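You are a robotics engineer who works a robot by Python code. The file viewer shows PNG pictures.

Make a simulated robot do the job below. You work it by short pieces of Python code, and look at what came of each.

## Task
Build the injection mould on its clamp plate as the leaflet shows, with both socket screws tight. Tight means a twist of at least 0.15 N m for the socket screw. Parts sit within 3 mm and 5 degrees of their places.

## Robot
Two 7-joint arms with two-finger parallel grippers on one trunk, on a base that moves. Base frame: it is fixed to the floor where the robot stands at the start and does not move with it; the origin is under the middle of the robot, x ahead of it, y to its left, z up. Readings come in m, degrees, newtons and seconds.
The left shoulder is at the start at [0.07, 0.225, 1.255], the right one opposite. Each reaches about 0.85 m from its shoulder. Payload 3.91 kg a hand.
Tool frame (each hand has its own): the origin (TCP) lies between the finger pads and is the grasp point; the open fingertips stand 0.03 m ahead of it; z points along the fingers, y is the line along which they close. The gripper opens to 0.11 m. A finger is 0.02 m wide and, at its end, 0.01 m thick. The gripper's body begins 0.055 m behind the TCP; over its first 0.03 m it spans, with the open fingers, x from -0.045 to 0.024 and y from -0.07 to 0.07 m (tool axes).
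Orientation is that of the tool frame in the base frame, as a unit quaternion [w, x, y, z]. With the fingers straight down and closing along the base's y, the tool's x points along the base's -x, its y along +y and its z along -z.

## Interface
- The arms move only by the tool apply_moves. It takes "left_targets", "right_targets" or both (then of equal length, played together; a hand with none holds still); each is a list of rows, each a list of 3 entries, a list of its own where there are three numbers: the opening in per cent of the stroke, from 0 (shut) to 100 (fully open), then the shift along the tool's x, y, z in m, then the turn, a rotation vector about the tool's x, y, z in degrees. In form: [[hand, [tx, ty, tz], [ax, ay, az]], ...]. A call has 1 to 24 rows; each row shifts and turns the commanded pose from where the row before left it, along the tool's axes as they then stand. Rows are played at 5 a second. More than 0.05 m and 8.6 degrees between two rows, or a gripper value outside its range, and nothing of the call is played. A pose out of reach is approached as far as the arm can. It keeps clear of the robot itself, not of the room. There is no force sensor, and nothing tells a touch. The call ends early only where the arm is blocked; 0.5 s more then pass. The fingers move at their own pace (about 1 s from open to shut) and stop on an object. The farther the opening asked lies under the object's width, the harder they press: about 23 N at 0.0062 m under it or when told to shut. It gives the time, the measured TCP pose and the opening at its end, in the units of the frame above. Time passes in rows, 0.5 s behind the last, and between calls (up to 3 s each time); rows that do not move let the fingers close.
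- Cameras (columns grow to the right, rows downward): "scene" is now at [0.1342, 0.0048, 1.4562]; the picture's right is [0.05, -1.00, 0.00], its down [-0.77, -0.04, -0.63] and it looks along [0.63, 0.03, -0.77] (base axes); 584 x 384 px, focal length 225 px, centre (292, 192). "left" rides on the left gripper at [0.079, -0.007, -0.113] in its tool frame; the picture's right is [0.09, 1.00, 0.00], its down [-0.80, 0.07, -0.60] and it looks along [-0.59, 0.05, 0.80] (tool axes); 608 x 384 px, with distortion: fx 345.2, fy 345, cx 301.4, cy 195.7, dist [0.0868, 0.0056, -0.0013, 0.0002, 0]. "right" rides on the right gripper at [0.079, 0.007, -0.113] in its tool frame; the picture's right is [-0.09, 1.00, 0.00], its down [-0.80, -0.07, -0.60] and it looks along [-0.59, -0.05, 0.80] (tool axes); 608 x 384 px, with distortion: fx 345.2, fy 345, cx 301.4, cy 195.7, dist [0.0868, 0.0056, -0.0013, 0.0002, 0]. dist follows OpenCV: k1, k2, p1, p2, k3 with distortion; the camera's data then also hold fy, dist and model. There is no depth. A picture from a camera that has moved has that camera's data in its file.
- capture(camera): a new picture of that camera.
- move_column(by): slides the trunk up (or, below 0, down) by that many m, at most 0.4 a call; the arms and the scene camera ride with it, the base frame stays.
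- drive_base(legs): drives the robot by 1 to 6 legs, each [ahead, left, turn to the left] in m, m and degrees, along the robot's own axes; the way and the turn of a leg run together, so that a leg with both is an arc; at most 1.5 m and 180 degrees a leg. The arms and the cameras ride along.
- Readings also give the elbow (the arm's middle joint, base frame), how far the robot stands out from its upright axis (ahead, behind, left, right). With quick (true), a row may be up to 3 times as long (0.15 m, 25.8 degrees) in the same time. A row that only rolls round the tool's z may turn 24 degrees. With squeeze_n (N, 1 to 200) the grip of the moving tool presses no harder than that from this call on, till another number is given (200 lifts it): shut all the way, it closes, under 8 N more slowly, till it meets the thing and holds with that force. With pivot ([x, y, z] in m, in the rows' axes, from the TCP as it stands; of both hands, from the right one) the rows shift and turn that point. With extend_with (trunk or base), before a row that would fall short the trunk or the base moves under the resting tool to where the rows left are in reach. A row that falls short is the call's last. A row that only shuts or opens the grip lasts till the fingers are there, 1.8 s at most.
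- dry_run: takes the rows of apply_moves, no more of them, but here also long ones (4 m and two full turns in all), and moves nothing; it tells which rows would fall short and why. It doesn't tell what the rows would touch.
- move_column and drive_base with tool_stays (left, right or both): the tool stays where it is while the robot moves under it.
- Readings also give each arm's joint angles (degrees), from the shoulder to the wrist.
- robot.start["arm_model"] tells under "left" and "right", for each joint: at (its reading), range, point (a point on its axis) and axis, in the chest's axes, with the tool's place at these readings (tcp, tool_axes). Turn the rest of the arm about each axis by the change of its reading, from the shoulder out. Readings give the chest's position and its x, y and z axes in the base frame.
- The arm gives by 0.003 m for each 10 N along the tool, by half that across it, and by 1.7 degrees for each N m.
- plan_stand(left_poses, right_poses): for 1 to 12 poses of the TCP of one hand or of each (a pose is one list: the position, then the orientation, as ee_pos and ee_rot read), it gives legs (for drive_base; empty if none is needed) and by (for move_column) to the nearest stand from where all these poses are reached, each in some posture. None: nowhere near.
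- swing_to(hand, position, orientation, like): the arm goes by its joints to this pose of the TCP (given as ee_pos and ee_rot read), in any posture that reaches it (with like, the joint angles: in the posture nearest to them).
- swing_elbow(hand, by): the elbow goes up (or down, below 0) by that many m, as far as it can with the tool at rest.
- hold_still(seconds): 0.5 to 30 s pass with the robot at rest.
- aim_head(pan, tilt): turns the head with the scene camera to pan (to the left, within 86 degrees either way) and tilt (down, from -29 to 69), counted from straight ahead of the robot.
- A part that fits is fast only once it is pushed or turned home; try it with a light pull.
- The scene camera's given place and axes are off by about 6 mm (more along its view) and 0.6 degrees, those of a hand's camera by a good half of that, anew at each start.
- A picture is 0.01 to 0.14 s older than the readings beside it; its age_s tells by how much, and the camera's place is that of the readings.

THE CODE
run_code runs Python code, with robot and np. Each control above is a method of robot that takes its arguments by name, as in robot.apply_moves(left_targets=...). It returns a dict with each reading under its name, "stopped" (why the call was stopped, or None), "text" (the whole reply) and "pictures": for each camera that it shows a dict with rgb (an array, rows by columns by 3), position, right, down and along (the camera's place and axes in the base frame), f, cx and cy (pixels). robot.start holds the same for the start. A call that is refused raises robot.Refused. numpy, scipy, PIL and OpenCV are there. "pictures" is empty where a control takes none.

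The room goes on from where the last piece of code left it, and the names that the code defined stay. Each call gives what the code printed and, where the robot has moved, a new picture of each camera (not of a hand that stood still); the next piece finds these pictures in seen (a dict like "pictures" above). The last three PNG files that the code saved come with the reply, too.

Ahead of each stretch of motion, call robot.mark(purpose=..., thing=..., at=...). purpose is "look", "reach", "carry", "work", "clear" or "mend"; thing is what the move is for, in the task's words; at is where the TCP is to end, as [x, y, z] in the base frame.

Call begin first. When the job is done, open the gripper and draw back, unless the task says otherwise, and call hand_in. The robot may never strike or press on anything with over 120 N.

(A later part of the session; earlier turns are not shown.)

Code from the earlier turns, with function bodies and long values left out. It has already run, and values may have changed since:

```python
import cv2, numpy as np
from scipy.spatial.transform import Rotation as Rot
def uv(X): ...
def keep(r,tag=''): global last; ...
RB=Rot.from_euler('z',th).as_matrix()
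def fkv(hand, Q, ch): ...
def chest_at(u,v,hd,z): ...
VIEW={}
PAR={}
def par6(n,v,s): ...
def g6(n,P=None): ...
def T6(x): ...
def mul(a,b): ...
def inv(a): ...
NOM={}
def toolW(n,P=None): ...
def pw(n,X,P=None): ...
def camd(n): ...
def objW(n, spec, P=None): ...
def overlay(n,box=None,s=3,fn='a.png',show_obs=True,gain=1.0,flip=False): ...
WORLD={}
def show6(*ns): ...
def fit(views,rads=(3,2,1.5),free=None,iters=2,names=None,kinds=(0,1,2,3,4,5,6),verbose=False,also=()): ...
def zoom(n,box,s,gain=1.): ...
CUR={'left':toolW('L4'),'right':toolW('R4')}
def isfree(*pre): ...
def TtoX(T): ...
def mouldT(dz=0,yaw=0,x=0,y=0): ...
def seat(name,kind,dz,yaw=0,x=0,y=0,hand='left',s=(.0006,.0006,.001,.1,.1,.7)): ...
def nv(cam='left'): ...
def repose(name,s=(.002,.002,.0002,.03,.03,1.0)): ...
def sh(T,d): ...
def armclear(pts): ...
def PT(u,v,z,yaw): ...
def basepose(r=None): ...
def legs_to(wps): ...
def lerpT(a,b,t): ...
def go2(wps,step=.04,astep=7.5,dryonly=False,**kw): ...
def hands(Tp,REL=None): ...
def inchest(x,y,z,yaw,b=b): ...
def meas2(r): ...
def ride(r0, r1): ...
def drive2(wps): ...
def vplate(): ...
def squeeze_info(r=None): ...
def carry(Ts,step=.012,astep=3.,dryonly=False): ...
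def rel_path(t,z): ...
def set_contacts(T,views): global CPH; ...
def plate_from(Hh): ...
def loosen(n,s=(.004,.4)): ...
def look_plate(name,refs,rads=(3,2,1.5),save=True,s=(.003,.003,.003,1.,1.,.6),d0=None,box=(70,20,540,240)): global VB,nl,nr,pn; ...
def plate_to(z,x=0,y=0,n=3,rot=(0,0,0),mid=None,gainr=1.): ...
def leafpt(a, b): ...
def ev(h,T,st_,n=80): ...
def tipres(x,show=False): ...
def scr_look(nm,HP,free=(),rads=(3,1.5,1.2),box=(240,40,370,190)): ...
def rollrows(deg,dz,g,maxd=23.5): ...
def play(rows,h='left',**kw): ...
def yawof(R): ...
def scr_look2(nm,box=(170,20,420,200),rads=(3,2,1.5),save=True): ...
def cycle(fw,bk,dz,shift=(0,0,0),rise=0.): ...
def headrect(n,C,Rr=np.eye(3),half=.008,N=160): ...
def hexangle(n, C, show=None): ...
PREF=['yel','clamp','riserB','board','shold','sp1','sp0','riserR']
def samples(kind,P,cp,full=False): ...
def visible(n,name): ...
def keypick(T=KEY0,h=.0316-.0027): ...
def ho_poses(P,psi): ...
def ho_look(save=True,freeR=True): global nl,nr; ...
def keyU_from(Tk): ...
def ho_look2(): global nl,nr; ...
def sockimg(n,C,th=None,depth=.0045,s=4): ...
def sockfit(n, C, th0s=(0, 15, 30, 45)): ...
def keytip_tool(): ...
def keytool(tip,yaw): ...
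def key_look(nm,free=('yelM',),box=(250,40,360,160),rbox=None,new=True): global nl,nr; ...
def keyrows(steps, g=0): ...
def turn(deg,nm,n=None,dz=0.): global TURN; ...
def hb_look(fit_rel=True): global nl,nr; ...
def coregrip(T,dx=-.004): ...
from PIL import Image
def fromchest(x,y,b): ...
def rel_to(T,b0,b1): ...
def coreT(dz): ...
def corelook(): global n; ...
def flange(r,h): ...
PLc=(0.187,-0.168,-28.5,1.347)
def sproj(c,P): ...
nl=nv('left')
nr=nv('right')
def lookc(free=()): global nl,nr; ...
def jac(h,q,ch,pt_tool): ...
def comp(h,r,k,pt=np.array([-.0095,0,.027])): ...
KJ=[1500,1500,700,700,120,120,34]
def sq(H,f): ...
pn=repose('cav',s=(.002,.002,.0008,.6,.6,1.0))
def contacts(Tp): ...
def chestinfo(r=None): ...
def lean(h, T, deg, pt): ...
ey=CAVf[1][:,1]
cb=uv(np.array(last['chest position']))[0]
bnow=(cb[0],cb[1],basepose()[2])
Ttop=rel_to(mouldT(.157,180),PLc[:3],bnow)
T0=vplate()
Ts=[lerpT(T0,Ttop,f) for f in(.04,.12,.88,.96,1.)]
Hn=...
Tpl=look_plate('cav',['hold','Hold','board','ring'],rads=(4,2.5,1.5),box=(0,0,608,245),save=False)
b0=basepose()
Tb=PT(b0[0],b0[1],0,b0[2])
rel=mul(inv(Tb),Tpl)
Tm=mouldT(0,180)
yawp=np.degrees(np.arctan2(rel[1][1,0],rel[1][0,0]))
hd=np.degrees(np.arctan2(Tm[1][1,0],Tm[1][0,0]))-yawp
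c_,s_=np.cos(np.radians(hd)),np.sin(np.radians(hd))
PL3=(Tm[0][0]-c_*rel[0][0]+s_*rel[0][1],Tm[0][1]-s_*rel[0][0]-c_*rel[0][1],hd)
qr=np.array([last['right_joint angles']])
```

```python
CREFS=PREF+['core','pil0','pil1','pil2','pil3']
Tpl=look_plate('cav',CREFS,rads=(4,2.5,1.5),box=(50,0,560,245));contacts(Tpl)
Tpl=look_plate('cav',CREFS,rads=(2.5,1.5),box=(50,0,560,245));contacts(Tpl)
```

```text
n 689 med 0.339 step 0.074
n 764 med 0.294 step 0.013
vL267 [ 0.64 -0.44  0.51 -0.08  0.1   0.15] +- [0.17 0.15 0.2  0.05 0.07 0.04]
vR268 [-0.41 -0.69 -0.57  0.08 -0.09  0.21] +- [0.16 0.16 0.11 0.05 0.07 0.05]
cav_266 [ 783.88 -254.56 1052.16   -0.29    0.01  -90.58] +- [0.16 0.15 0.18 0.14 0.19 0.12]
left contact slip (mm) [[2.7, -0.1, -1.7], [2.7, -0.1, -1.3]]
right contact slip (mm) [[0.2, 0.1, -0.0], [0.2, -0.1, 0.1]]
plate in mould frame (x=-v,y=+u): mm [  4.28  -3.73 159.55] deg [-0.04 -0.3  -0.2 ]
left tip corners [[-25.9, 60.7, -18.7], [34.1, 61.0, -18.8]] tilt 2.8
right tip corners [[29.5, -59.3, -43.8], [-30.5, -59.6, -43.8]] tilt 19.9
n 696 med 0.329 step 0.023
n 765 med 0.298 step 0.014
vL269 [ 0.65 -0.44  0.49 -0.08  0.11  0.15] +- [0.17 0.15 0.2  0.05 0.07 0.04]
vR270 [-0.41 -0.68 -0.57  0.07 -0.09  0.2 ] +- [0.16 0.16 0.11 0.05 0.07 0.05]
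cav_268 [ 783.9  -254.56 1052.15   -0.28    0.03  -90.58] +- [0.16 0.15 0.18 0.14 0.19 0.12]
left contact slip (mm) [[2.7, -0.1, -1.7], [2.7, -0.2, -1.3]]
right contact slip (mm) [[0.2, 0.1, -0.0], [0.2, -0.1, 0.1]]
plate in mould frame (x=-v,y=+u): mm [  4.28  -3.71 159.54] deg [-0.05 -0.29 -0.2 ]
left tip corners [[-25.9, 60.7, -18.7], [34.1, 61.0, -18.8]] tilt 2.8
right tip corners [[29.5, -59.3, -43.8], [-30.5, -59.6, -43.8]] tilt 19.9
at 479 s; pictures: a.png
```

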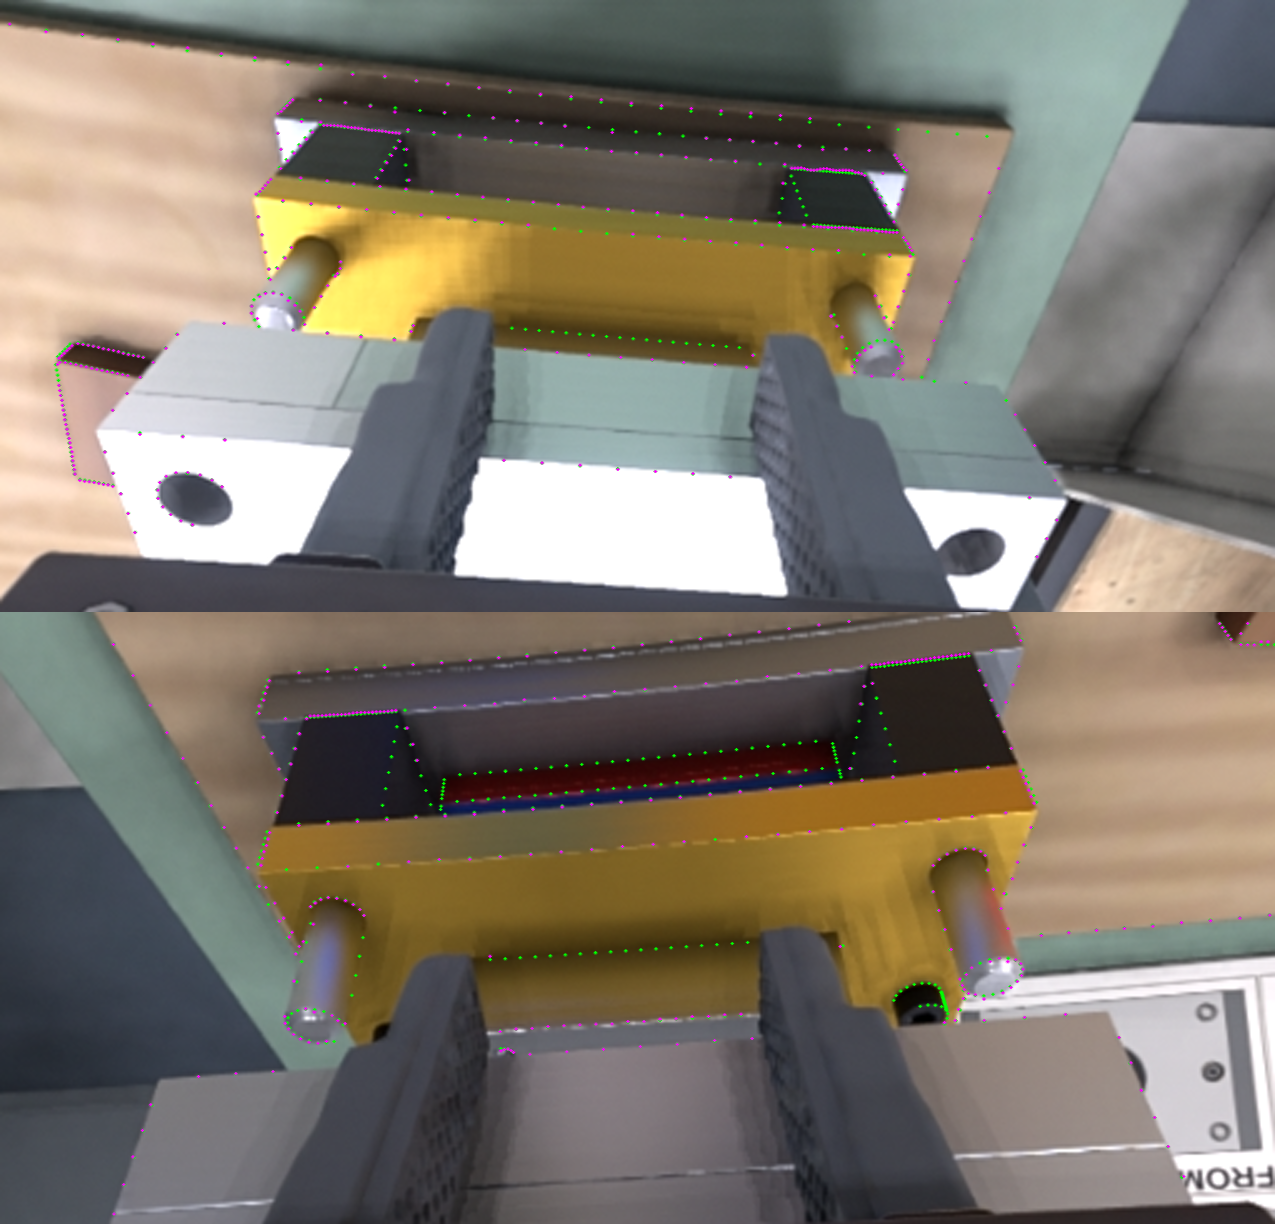

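```python
V4=['L250','L251','R252',nl,nr];pil=['pil0','pil1','pil2','pil3']
for p_ in pil:
    k=WORLD[p_][1];par6(k,g6(k),(.0012,.0012,.0006,.6,.6,.7))
fit(V4,(2.5,1.5),isfree(*[WORLD[p_][1] for p_ in pil],*['v'+k for k in V4],pn),names=CREFS+['cav'],also=())
for p_ in pil: show6(WORLD[p_][1])
P_=np.array([g6(WORLD[p_][1])[:2] for p_ in pil]);N_=np.sign(P_)*[.074,.045]
print('mean',(P_-N_).mean(0)*1e3,'yaw',np.degrees(np.sum(N_[:,0]*P_[:,1]-N_[:,1]*P_[:,0])/np.sum(N_**2)),PAR['PR'],PAR['Pc'])
Tpl=T6(g6(pn));E=mul(inv(mouldT(0,180)),Tpl);print(E[0]*1e3,np.degrees(Rot.from_matrix(E[1]).as_rotvec()))
```

```text
n 2643 med 0.246 step 0.163
pil0M [-74.37 -43.8   96.57  -0.04  -0.2   -0.  ] +- [0.19 0.13 0.22 0.38 0.44 0.7 ]
pil1M [-74.36  45.88  96.53   0.06  -0.14  -0.  ] +- [0.18 0.2  0.18 0.48 0.46 0.7 ]
pil2M [ 74.04 -44.46  95.99  -0.11   0.05  -0.  ] +- [0.13 0.25 0.43 0.5  0.34 0.7 ]
pil3M [74.22 45.09 96.58 -0.11 -0.05 -0.  ] +- [0.12 0.16 0.13 0.49 0.33 0.7 ]
mean [-0.118   0.6779] yaw -0.22100061912002242 0.006 0.002
[  4.3082  -3.9916 159.7343] [-0.0791 -0.2876 -0.2131]
at 479 s; pictures: none, as the robot has not moved
```

```python
r=plate_to(.143,.0001,-.0007,n=4,rot=(0,0,-.2))
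Tpl=look_plate('cav',CREFS,rads=(3,2,1.5),box=(50,0,560,245));contacts(Tpl)
```

```text
t 480.5 stopped None
 left [ 0.8577 -0.2569  1.0488] grip 0.0494 q [100, 18, -127, 46, -72, 32, -32] elb [ 0.63 -0.08  1.38] read-exp [21.32  1.78 12.47] [-0.49 -4.67  0.41]
 right [ 0.7104 -0.25    1.015 ] grip 0.0499 q [89, -15, -104, 63, -64, -10, 141] elb [ 0.42 -0.45  1.33] read-exp [-18.39   6.16 -10.43] [-0.35  4.64  0.32] chest [ 0.184 -0.171  1.342]
give (plate frame) L [-2.06 21.34 12.39] [ 4.67 -0.44  0.42] R [ -5.92 -18.49 -10.38] [-4.64 -0.4   0.31]  total 39.8 mm 9.31 deg
n 615 med 0.27 step 0.03
n 686 med 0.253 step 0.004
vL271 [ 0.6  -0.56  0.   -0.03  0.04  0.15] +- [0.16 0.16 0.19 0.05 0.07 0.04]
vR272 [-1.39  0.36 -0.07  0.01 -0.18  0.18] +- [0.15 0.16 0.11 0.05 0.07 0.06]
cav_270 [ 787.11 -251.44 1034.93   -0.04   -1.52  -90.99] +- [0.15 0.15 0.17 0.15 0.19 0.13]
left contact slip (mm) [[2.6, -0.1, -1.8], [2.6, -0.2, -1.5]]
right contact slip (mm) [[0.2, 0.1, 0.1], [0.2, -0.1, 0.1]]
plate in mould frame (x=-v,y=+u): mm [  1.14  -0.53 142.32] deg [ 1.49 -0.03 -0.6 ]
left tip corners [[-25.9, 60.7, -18.9], [34.1, 61.0, -18.9]] tilt 4.1
right tip corners [[29.5, -59.4, -43.8], [-30.5, -59.6, -43.8]] tilt 18.5
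at 480 s; pictures: scene, right, left, a.png
```

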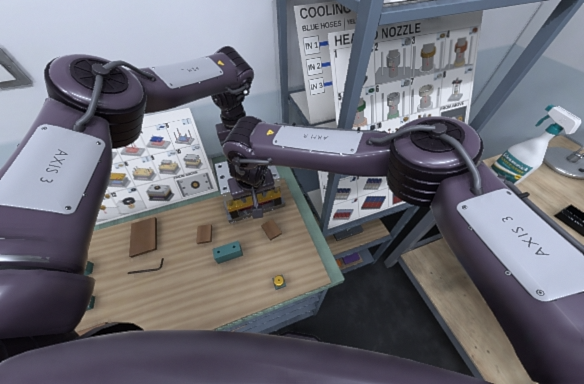

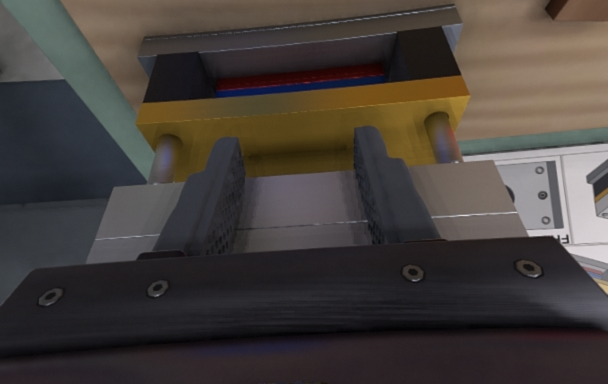

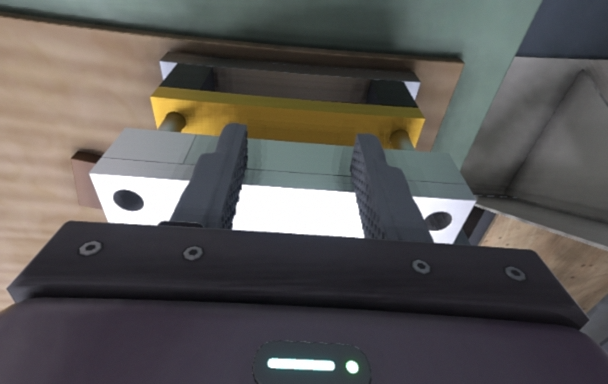

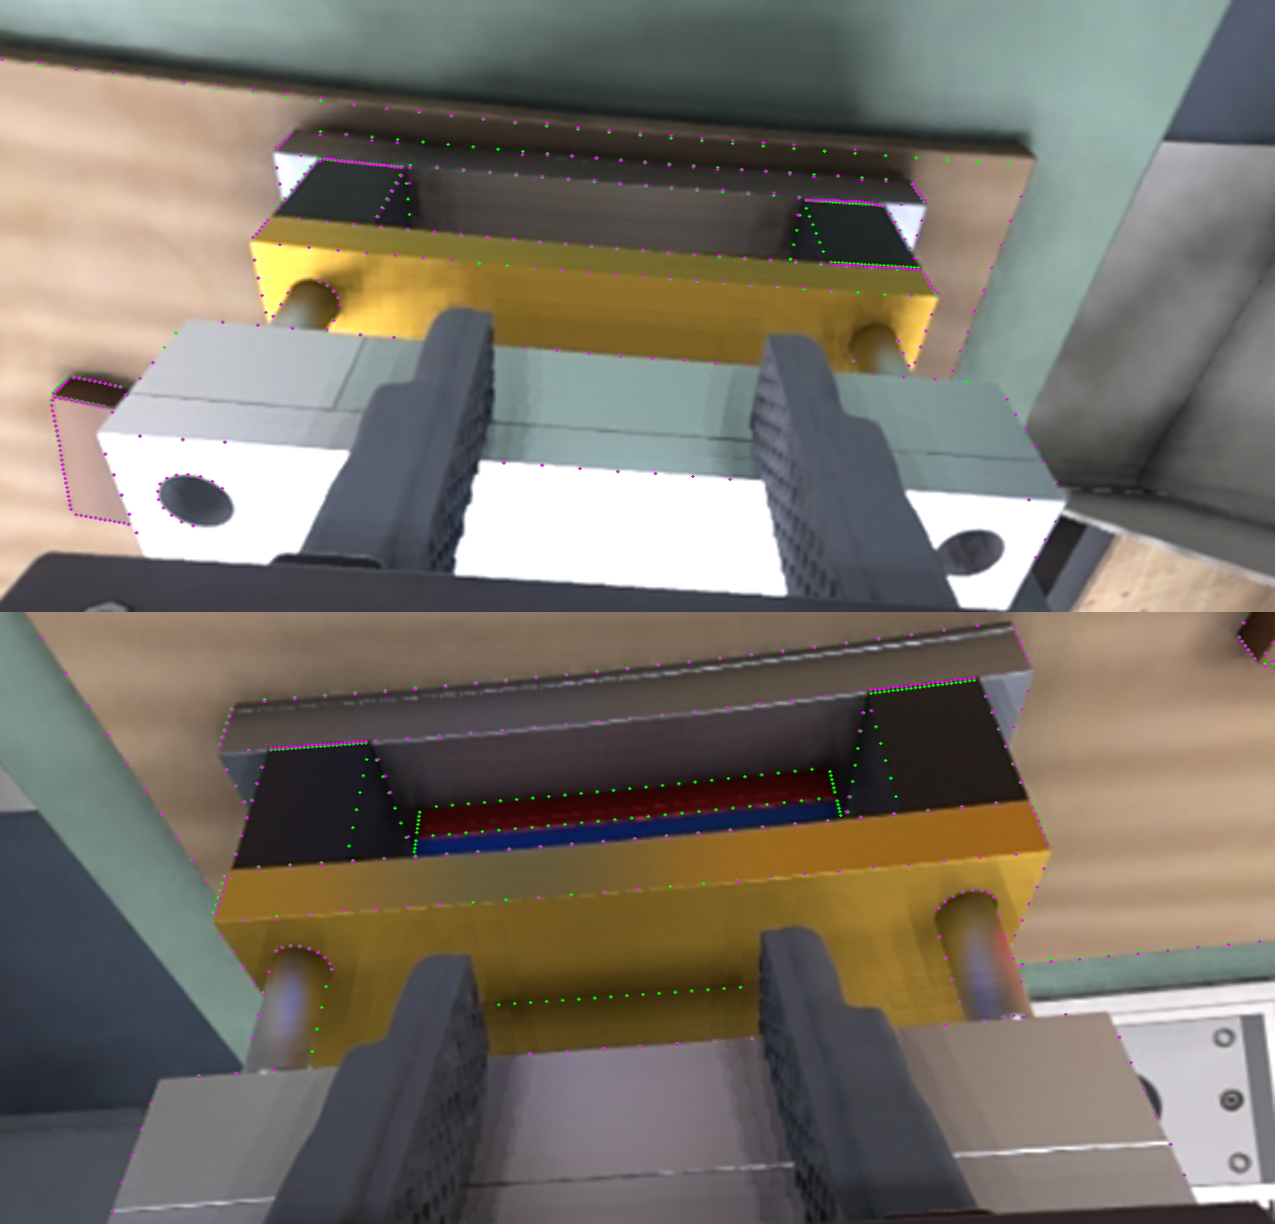

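```python
Fm=mouldT(0,180)
def trim(dx,dy,dz,dtilt=0,dyaw=0,n=3):
    Tv=vplate();Rz=Rot.from_euler('z',dyaw,degrees=True).as_matrix();c=Tpl[0];d=Fm[1]@np.array([dx,dy,dz])*1e-3
    H={h:(c+Rz@(CUR[h][0]-c)+d+np.array([0,0,s*.06*np.radians(dtilt)]),Rz@CUR[h][1]) for h,s in(('left',1),('right',-1))}
    r=go2([dict(H,n=n)]);return r
r=trim(-1.0,-.9,-3.2,-1.25,.4)
Tpl=look_plate('cav',CREFS,rads=(3,2,1.5),box=(50,0,560,245));contacts(Tpl)
```

```text
t 481.3 stopped None
 left [ 0.8569 -0.2545  1.0414] grip 0.0494 q [100, 18, -126, 47, -72, 30, -32] elb [ 0.63 -0.08  1.38] read-exp [21.41  2.87  9.58] [-0.33 -5.01  0.34]
 right [ 0.7073 -0.2487  1.0161] grip 0.0499 q [89, -15, -104, 64, -64, -11, 141] elb [ 0.42 -0.45  1.33] read-exp [-20.58   6.85  -7.44] [-0.38  4.64  0.5 ] chest [ 0.183 -0.171  1.342]
n 610 med 0.269 step 0.021
n 683 med 0.237 step 0.023
vL273 [ 0.3  -0.88  1.15 -0.1   0.06  0.16] +- [0.15 0.15 0.19 0.05 0.07 0.04]
vR274 [-0.6  -0.26 -0.74  0.04 -0.12  0.11] +- [0.15 0.16 0.12 0.05 0.07 0.05]
cav_272 [ 786.77 -250.82 1032.17    0.03    0.71  -90.54] +- [0.15 0.16 0.16 0.15 0.19 0.12]
left contact slip (mm) [[2.7, -0.1, -1.9], [2.7, -0.1, -1.6]]
right contact slip (mm) [[0.1, 0.1, 0.0], [0.1, -0.0, 0.0]]
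plate in mould frame (x=-v,y=+u): mm [  0.53  -0.88 139.55] deg [-0.74  0.01 -0.15]
left tip corners [[-25.8, 60.8, -19.0], [34.2, 61.0, -19.0]] tilt 1.5
right tip corners [[29.5, -59.2, -43.8], [-30.5, -59.4, -43.9]] tilt 20.7
at 481 s; pictures: scene, left, a.png
```

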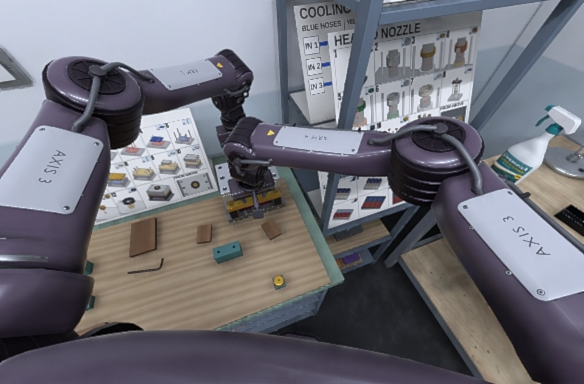

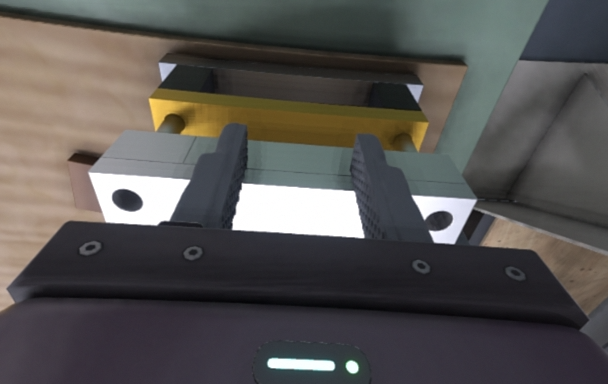

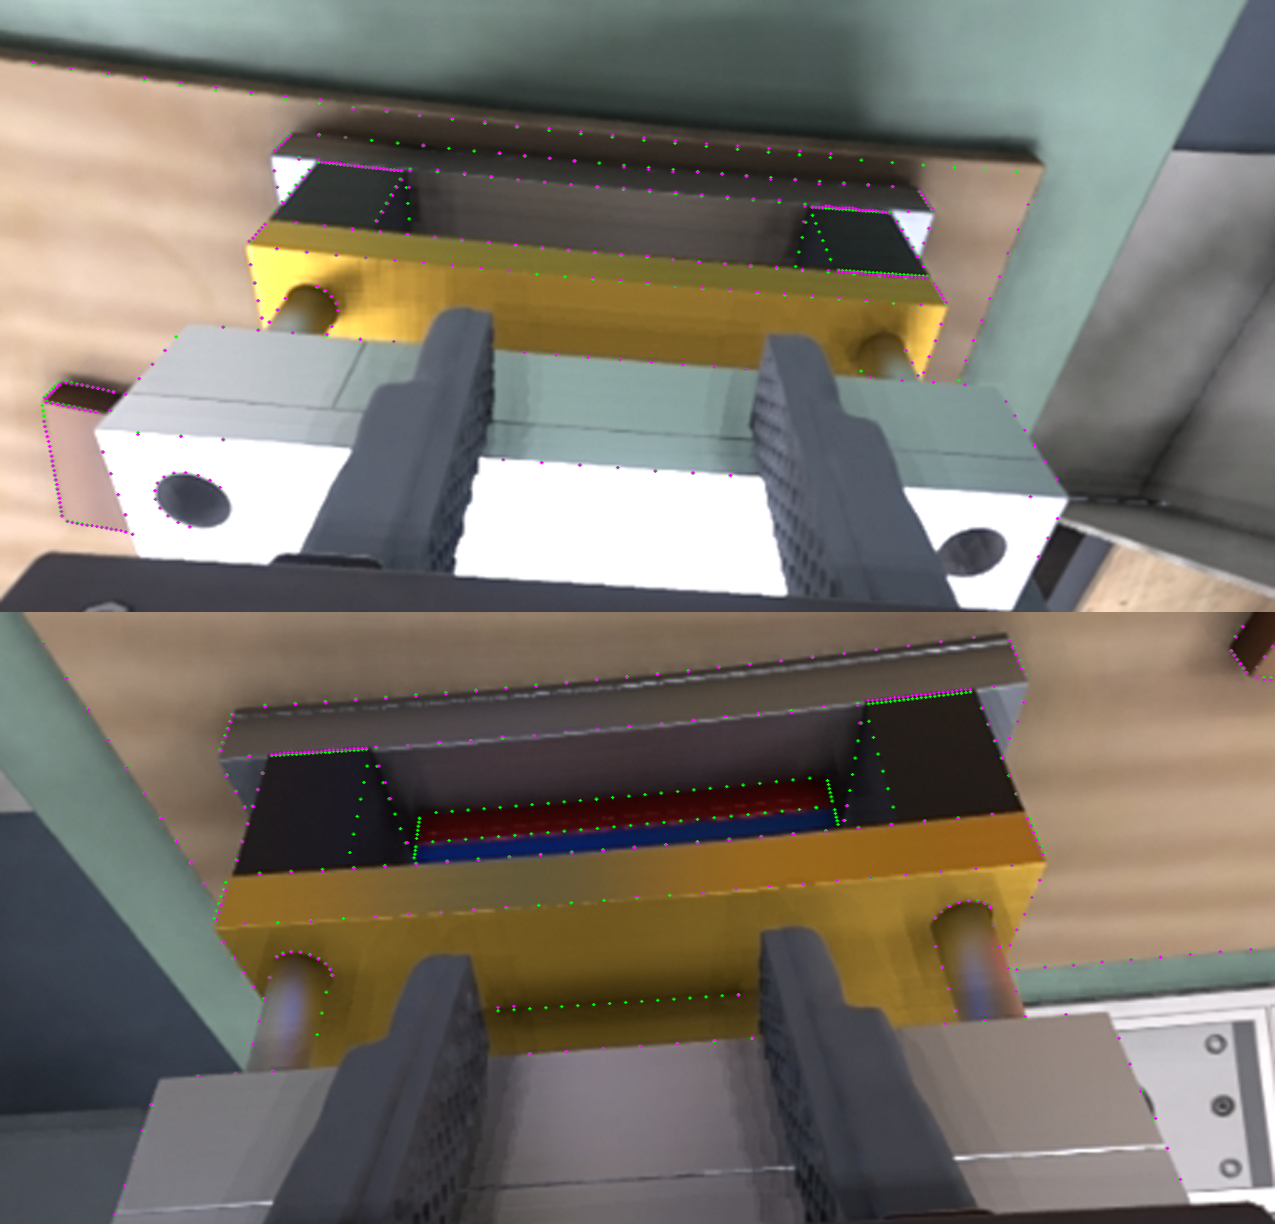

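```python
r=trim(-.3,.3,-11,0,0,n=4);chestinfo()
Tpl=look_plate('cav',CREFS,rads=(3,2,1.5),box=(50,0,560,245));contacts(Tpl)
```

```text
t 482.6 stopped None
 left [ 0.8586 -0.2557  1.0315] grip 0.0494 q [98, 18, -126, 46, -71, 30, -32] elb [ 0.63 -0.08  1.37] read-exp [22.84  1.34 10.68] [-0.44 -4.9   0.46]
 right [ 0.7079 -0.2488  1.0042] grip 0.0499 q [88, -15, -105, 63, -63, -11, 140] elb [ 0.42 -0.45  1.33] read-exp [-20.27   6.41  -8.34] [-0.46  4.63  0.37] chest [ 0.183 -0.171  1.342]
chest [  10.68    3.72 1341.9 ] [-0.141  0.413  0.01 ]
n 595 med 0.291 step 0.113
n 662 med 0.271 step 0.017
vL275 [ 0.87 -0.77  0.76 -0.11  0.02  0.14] +- [0.16 0.17 0.19 0.05 0.08 0.04]
vR276 [-0.01 -0.27  0.09  0.04 -0.14  0.23] +- [0.15 0.16 0.1  0.05 0.08 0.06]
cav_274 [ 787.67 -251.   1021.26    0.08    0.86  -90.51] +- [0.15 0.17 0.16 0.18 0.18 0.14]
left contact slip (mm) [[2.7, -0.1, -2.0], [2.7, -0.1, -1.8]]
right contact slip (mm) [[0.1, 0.1, 0.0], [0.1, -0.0, 0.0]]
plate in mould frame (x=-v,y=+u): mm [  0.7    0.02 128.65] deg [-0.89  0.06 -0.13]
left tip corners [[-25.8, 60.7, -19.1], [34.2, 61.0, -19.0]] tilt 1.5
right tip corners [[29.5, -59.2, -43.8], [-30.5, -59.4, -43.9]] tilt 21.0
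at 483 s; pictures: scene, right, left, a.png
```

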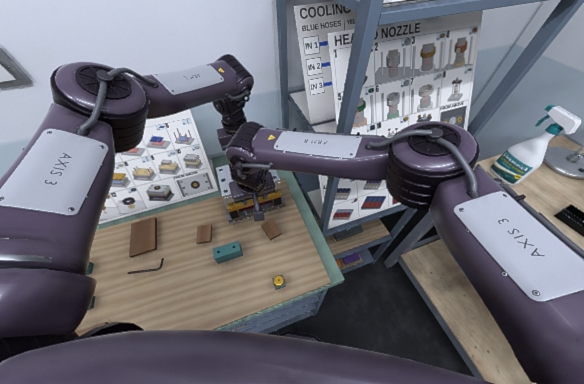

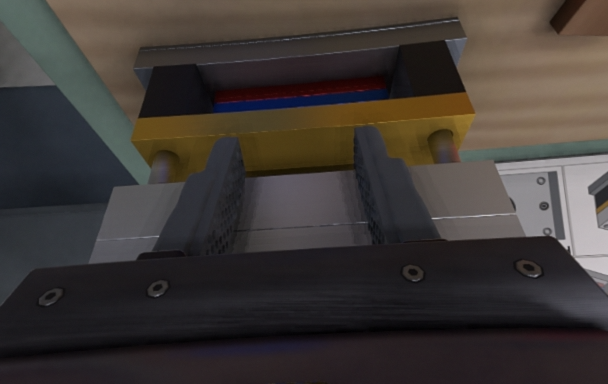

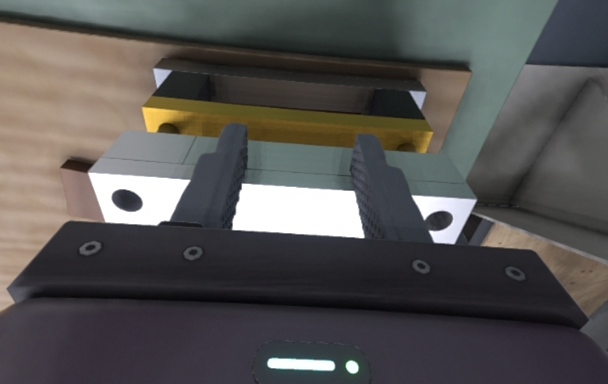

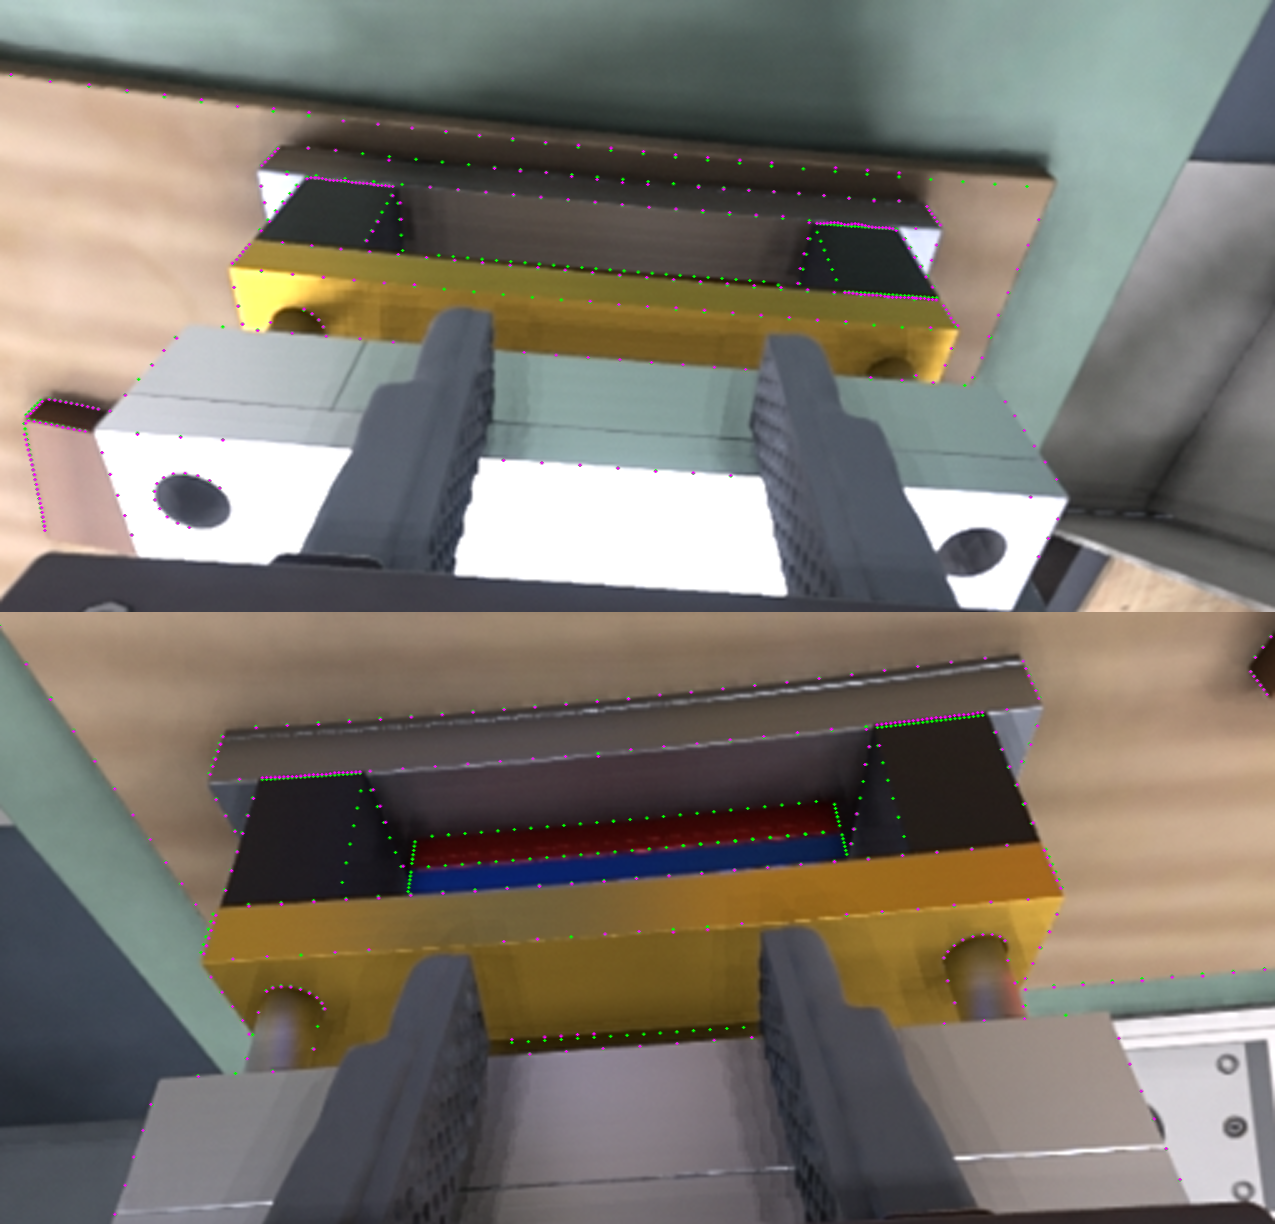

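```python
r=trim(-.3,-.5,-22.5,.35,0,n=7);chestinfo()
Tpl=look_plate('cav',CREFS,rads=(3,2,1.5),box=(50,0,560,245));contacts(Tpl)
```

```text
t 484.2 stopped None
 left [ 0.8582 -0.2564  1.0115] grip 0.0494 q [95, 17, -127, 44, -69, 30, -32] elb [ 0.63 -0.08  1.36] read-exp [22.9   0.28 12.81] [-0.32 -4.67  0.69]
 right [ 0.7079 -0.2498  0.9844] grip 0.0499 q [85, -16, -106, 61, -61, -12, 138] elb [ 0.42 -0.45  1.31] read-exp [-19.79   5.2   -5.27] [-0.39  4.41  0.62] chest [ 0.182 -0.172  1.34 ]
chest [   9.55    2.7  1340.5 ] [-0.132  0.376  0.009]
n 521 med 0.354 step 0.078
n 563 med 0.35 step 0.052
vL277 [ 0.68 -0.2  -0.12 -0.08  0.06  0.11] +- [0.17 0.26 0.22 0.07 0.1  0.05]
vR278 [-0.59  0.3  -0.59  0.06 -0.43  0.18] +- [0.18 0.24 0.11 0.07 0.1  0.08]
cav_276 [ 787.85 -251.5   999.16   -1.18    1.29  -92.04] +- [0.2  0.27 0.18 0.18 0.24 0.16]
left contact slip (mm) [[0.3, 0.2, -1.4], [0.4, -1.6, 0.2]]
right contact slip (mm) [[0.6, 0.7, -0.5], [0.7, -1.2, 0.9]]
plate in mould frame (x=-v,y=+u): mm [  1.2    0.19 106.54] deg [-1.3  -1.22 -1.65]
left tip corners [[-28.2, 59.3, -17.1], [31.8, 61.3, -18.5]] tilt 1.3
right tip corners [[29.9, -58.5, -44.2], [-30.1, -60.5, -43.0]] tilt 21.8
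at 484 s; pictures: scene, right, left, a.png
```

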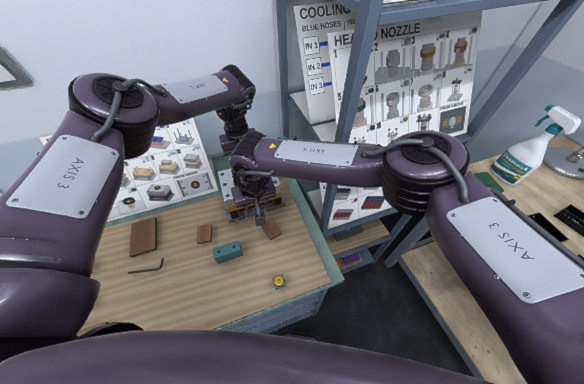

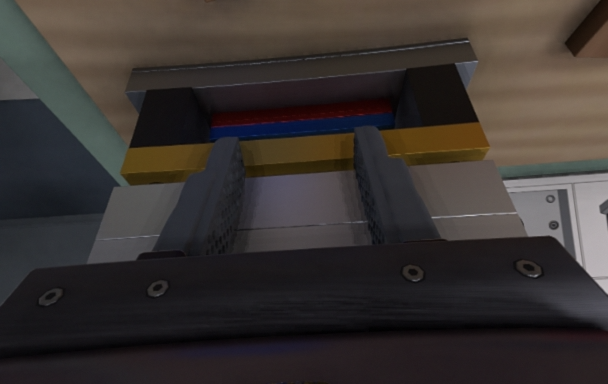

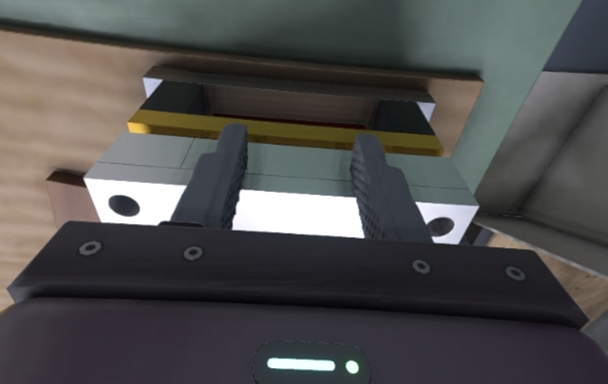

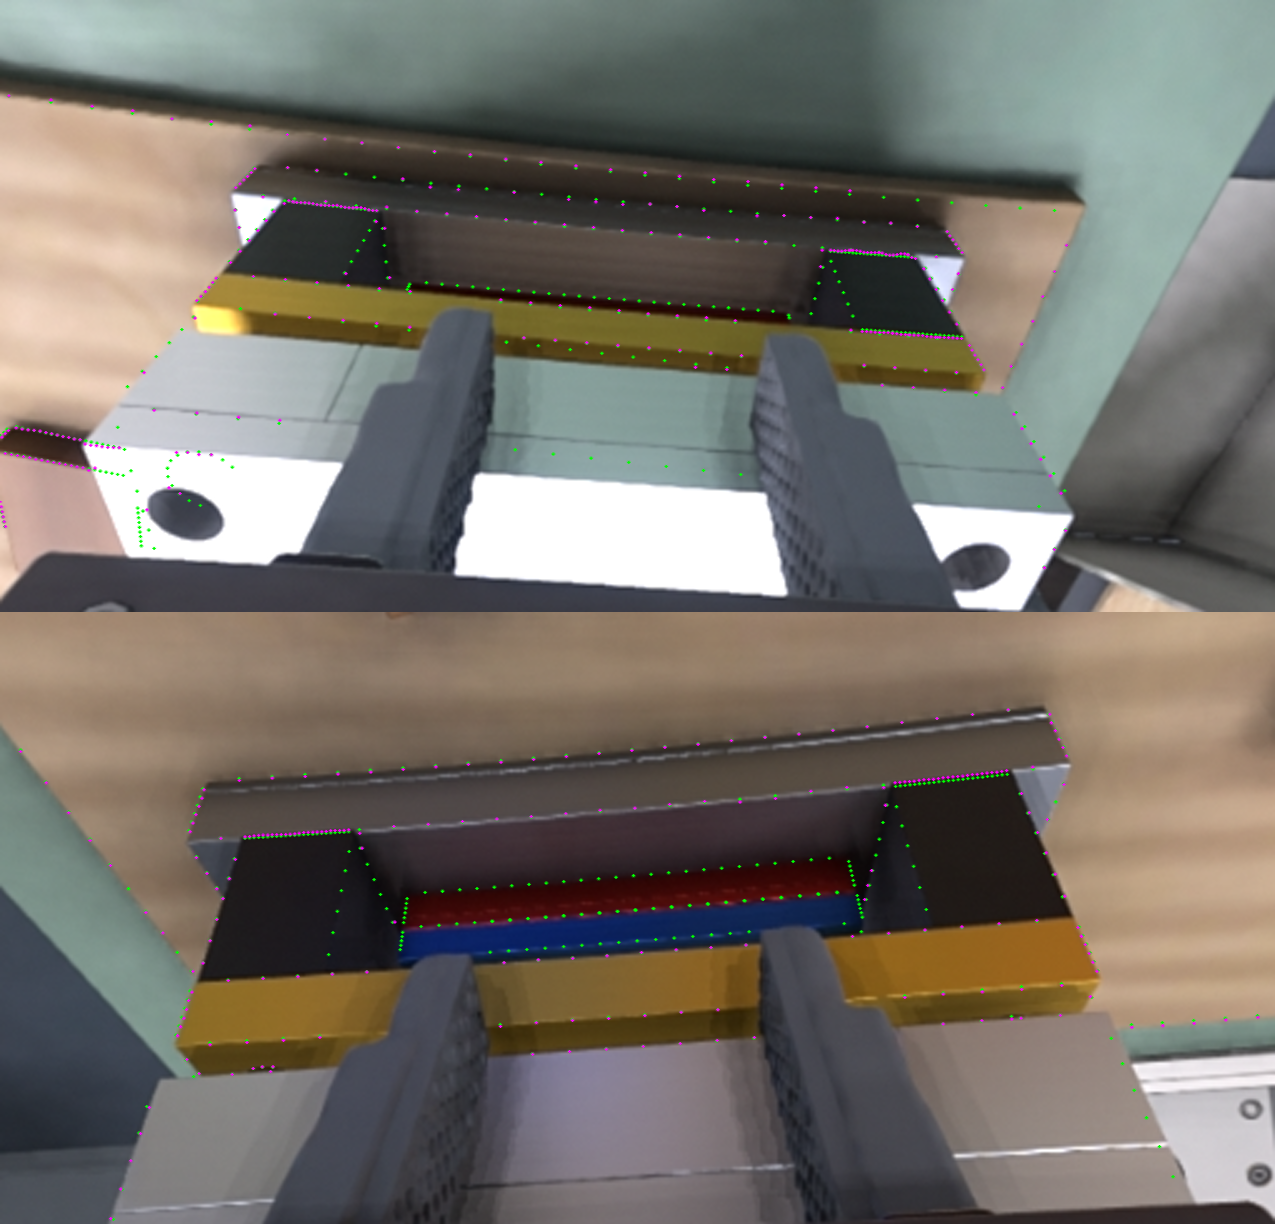

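```python
def refit(z0=.109,tilt=1.):
    global Tpl
    par6(pn,TtoX(mul(Fm,T6([.0003,-.0007,z0,tilt,0,-.2]))),(.002,.002,.003,1.5,1.,.4))
    fit([nl,nr],(7,4,2.5,1.5),isfree('v'+nl,'v'+nr,pn),names=['cav','yel','clamp','board','sp0','sp1']);show6('v'+nl,'v'+nr)
    Tpl=T6(g6(pn));E=mul(inv(Fm),Tpl);print((E[0]*1e3).round(2),np.degrees(Rot.from_matrix(E[1]).as_rotvec()).round(2));contacts(Tpl)
    print('gap at corners',[round(1e3*(E[0]+E[1]@np.array([x_,y_,-PAR['kT']]))[2]-61.3,1) for x_,y_ in((.087,.06),(-.087,.06),(.087,-.06),(-.087,-.06))])
    Image.fromarray(np.vstack([overlay(k,(50,0,560,245),2.5,fn=None,gain=1.3) for k in(nl,nr)])).save('/tmp/a.png')
refit()
```

```text
n 595 med 0.286 step 0.063
vL277 [ 0.51 -0.34 -0.15 -0.03 -0.01  0.09] +- [0.14 0.21 0.19 0.06 0.08 0.04]
vR278 [-0.46  0.38 -0.61  0.05 -0.3   0.14] +- [0.17 0.23 0.11 0.07 0.1  0.08]
[  0.76  -1.42 109.03] [1.07 0.   0.02]
left tip corners [[-25.5, 60.8, -22.7], [34.5, 60.9, -22.9]] tilt 3.6
right tip corners [[29.5, -59.5, -43.7], [-30.5, -59.7, -43.7]] tilt 19.3
gap at corners [np.float64(9.3), np.float64(9.3), np.float64(7.1), np.float64(7.1)]
at 484 s; pictures: a.png
```

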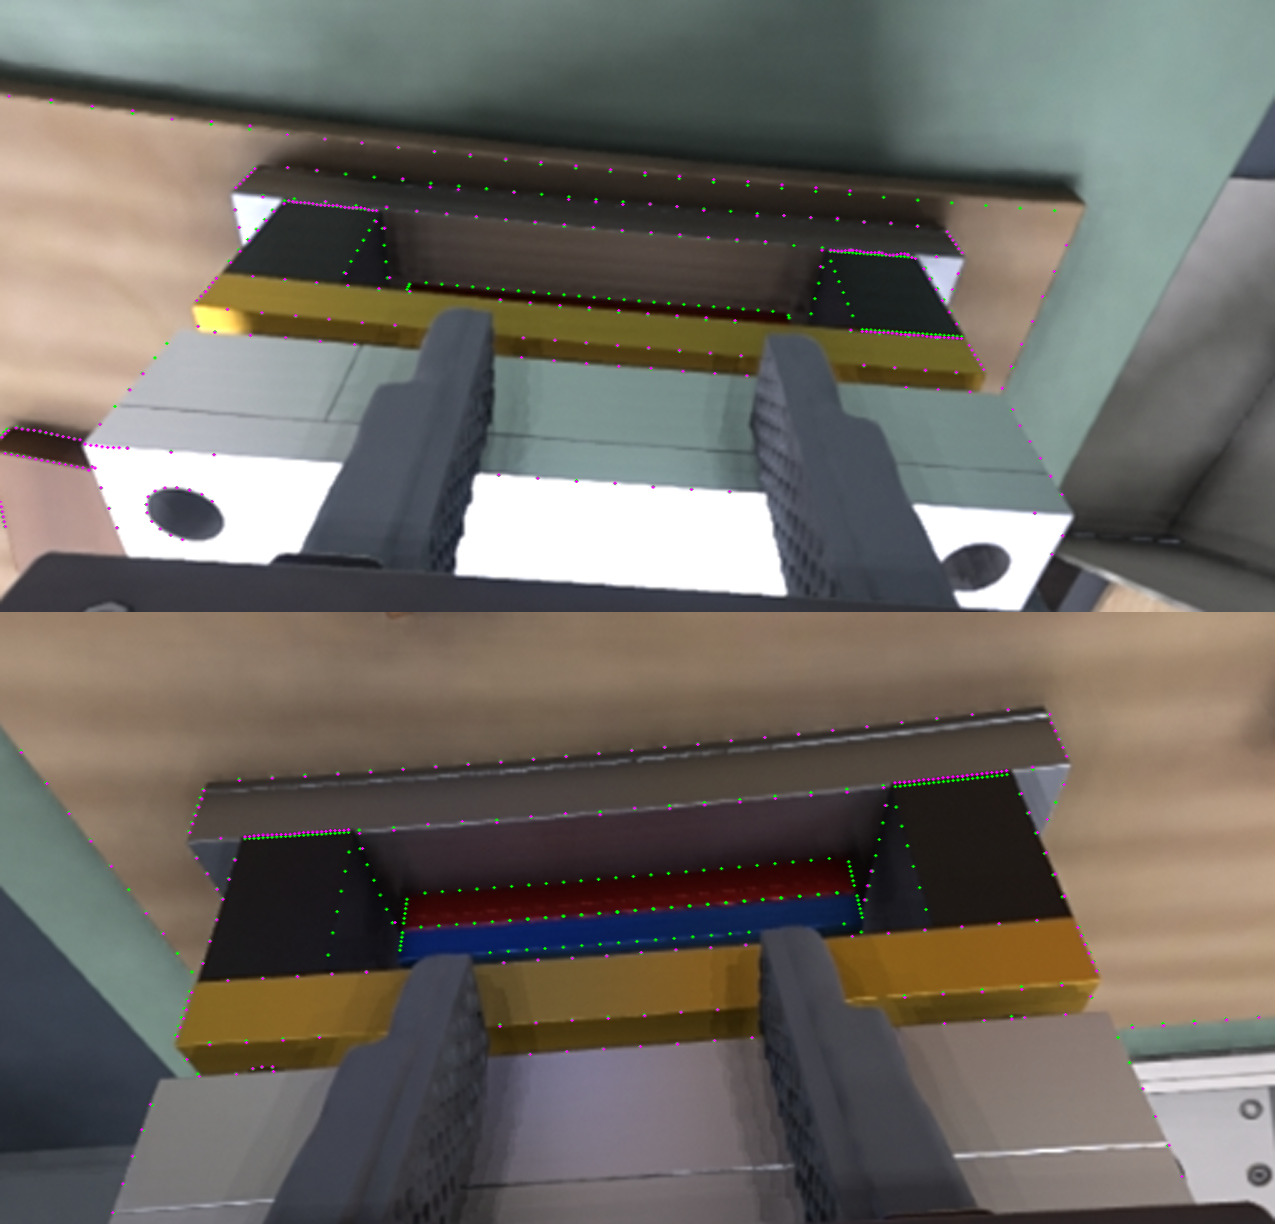

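```python
print(PAR['wR'],[ (mul(inv(Fm),objW(nl,WORLD[k]))[0]*1e3).round(1) for k in('scr0','scr1')])
off=np.array([-.0004,.003,.0023]);A=meas2(last);eyM=Fm[1][:,1]
for h in CUR: CUR[h]=sh(CUR[h],off)
H1={'left':sh(A['left'],eyM*.0005+[0,0,-.002]),'right':sh(A['right'],-eyM*.001+[0,0,-.0015])}
H2={'left':sh(H1['left'],eyM*.005),'right':sh(H1['right'],-eyM*.008)}
r=go2([dict(H1,n=8),dict(H2,n=2)]);chestinfo()
pn=repose('cav');nl=nv('left');nr=nv('right')
for k in(nl,nr): loosen(k,(.003,.3))
fit([nl,nr],(4,2.5),isfree('v'+nl,'v'+nr),names=['yel','clamp','board','sp0','sp1'])
refit(.1015,0)
```

```text
0.0063593674333646865 [array([-74. ,  -0.2,  69.2]), array([74.1, -0.2, 69.2])]
t 486.5 stopped None
 left [ 0.8629 -0.2613  1.012 ] grip 0.0497 q [94, 14, -129, 37, -69, 34, -34] elb [ 0.63 -0.1   1.35] read-exp [-0.78 -4.8   2.5 ] [ 0.1   0.12 -0.23]
 right [ 0.7004 -0.2506  0.9848] grip 0.0499 q [86, -14, -107, 64, -61, -13, 140] elb [ 0.42 -0.45  1.32] read-exp [ 1.45 -0.94  1.9 ] [ 0.13 -0.35  0.02] chest [ 0.18  -0.173  1.341]
chest [   8.42    0.83 1341.1 ] [-0.075  0.31   0.009]
n 433 med 0.353 step 0.096
n 496 med 0.311 step 0.07
vL279 [ 1.69 -0.14  0.71 -0.07  0.37  0.32] +- [0.23 0.36 0.26 0.12 0.12 0.07]
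vR280 [-1.22  0.44 -0.98 -0.08 -0.18 -0.04] +- [0.2  0.33 0.16 0.1  0.1  0.12]
[ -0.97   0.21 101.12] [ 0.13  0.09 -0.2 ]
left tip corners [[-18.7, 65.8, -12.5], [41.3, 66.3, -12.5]] tilt 3.2
right tip corners [[32.0, -68.8, -35.5], [-28.0, -69.1, -35.7]] tilt 20.5
gap at corners [np.float64(0.3), np.float64(0.6), np.float64(0.0), np.float64(0.3)]
at 487 s; pictures: scene, right, left, a.png
```

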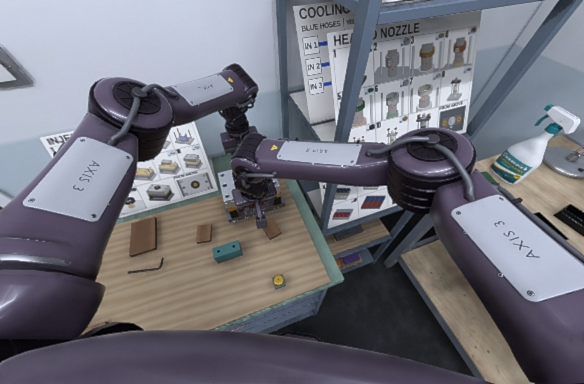

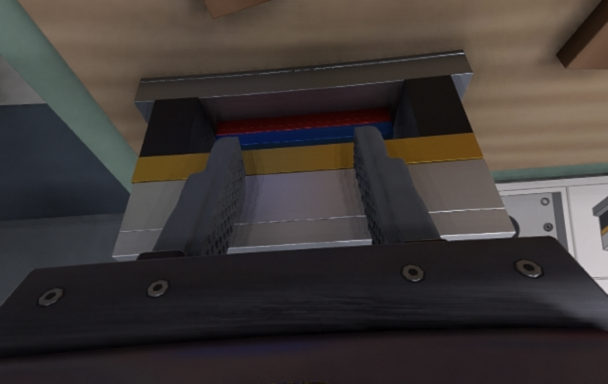

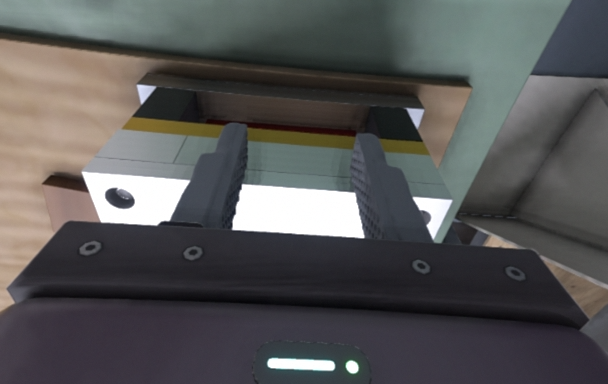

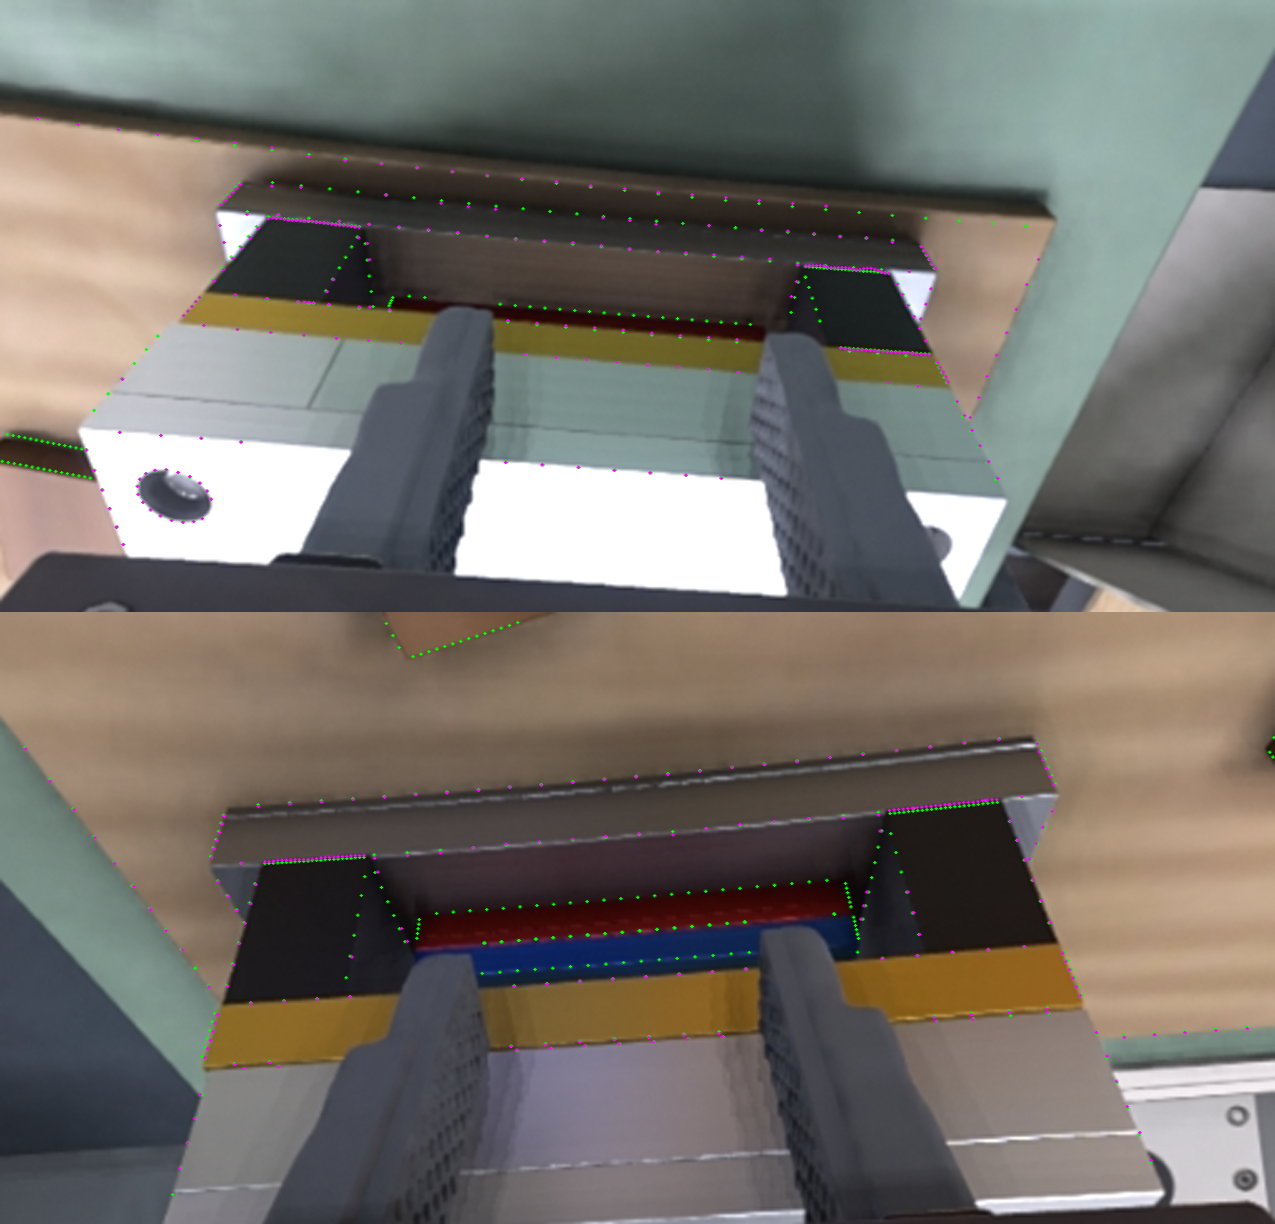

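```python
seat('cav','cav',.1012,-.2,.0005,.0002)
Pb=np.array([.48,-.24,.9]);hits=[]
for k,c in VIEW.items():
    try:
        u=np.ravel(pw(k,Pb));d=camd(k);H_,W_=c['rgb'].shape[:2]
        dist=np.linalg.norm(toolW(k)[0]-Pb) if c['cam']!='scene' else 1
        if c['cam']!='scene':
            cw=mul(toolW(k),NOM[c['cam']]);z=(Pb-cw[0])@cw[1][:,2]
            if z<0.05: continue
        if 15<u[0]<W_-15 and 15<u[1]<(235 if c['cam']!='scene' else H_): hits.append((round(dist,3),k,u.round()))
    except Exception as e: pass
hits.sort(key=lambda x:x[0]);print(hits)
tiles=[]
for d,k,u in hits[:8]:
    x0=int(np.clip(u[0]-50,0,VIEW[k]['rgb'].shape[1]-100));y0=int(np.clip(u[1]-50,0,284));tiles.append(zoom(k,(x0,y0,x0+100,y0+100),4,1.2))
while len(tiles)<8: tiles.append(tiles[0]*0)
Image.fromarray(np.vstack([np.hstack(tiles[:4]),np.hstack(tiles[4:])])).save('/tmp/a.png')
```

```text
[(np.float64(0.116), 'L103', array([306., 227.])), (np.float64(0.178), 'L152', array([ 86., 214.])), (np.float64(0.179), 'L153', array([ 89., 214.])), (np.float64(0.182), 'L151', array([ 85., 214.])), (np.float64(0.185), 'L150', array([108., 198.])), (np.float64(0.246), 'R0', array([258., 128.])), (np.float64(0.348), 'L224', array([ 50., 233.])), (1, 'S0', array([406., 230.])), (1, 'S1', array([324., 284.])), (1, 'S3', array([320., 299.])), (1, 'S4', array([277., 293.])), (1, 'S114', array([277., 293.])), (1, 'S115', array([422., 301.])), (1, 'S156', array([280., 290.])), (1, 'S236', array([435., 284.]))]
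at 487 s; pictures: a.png
```

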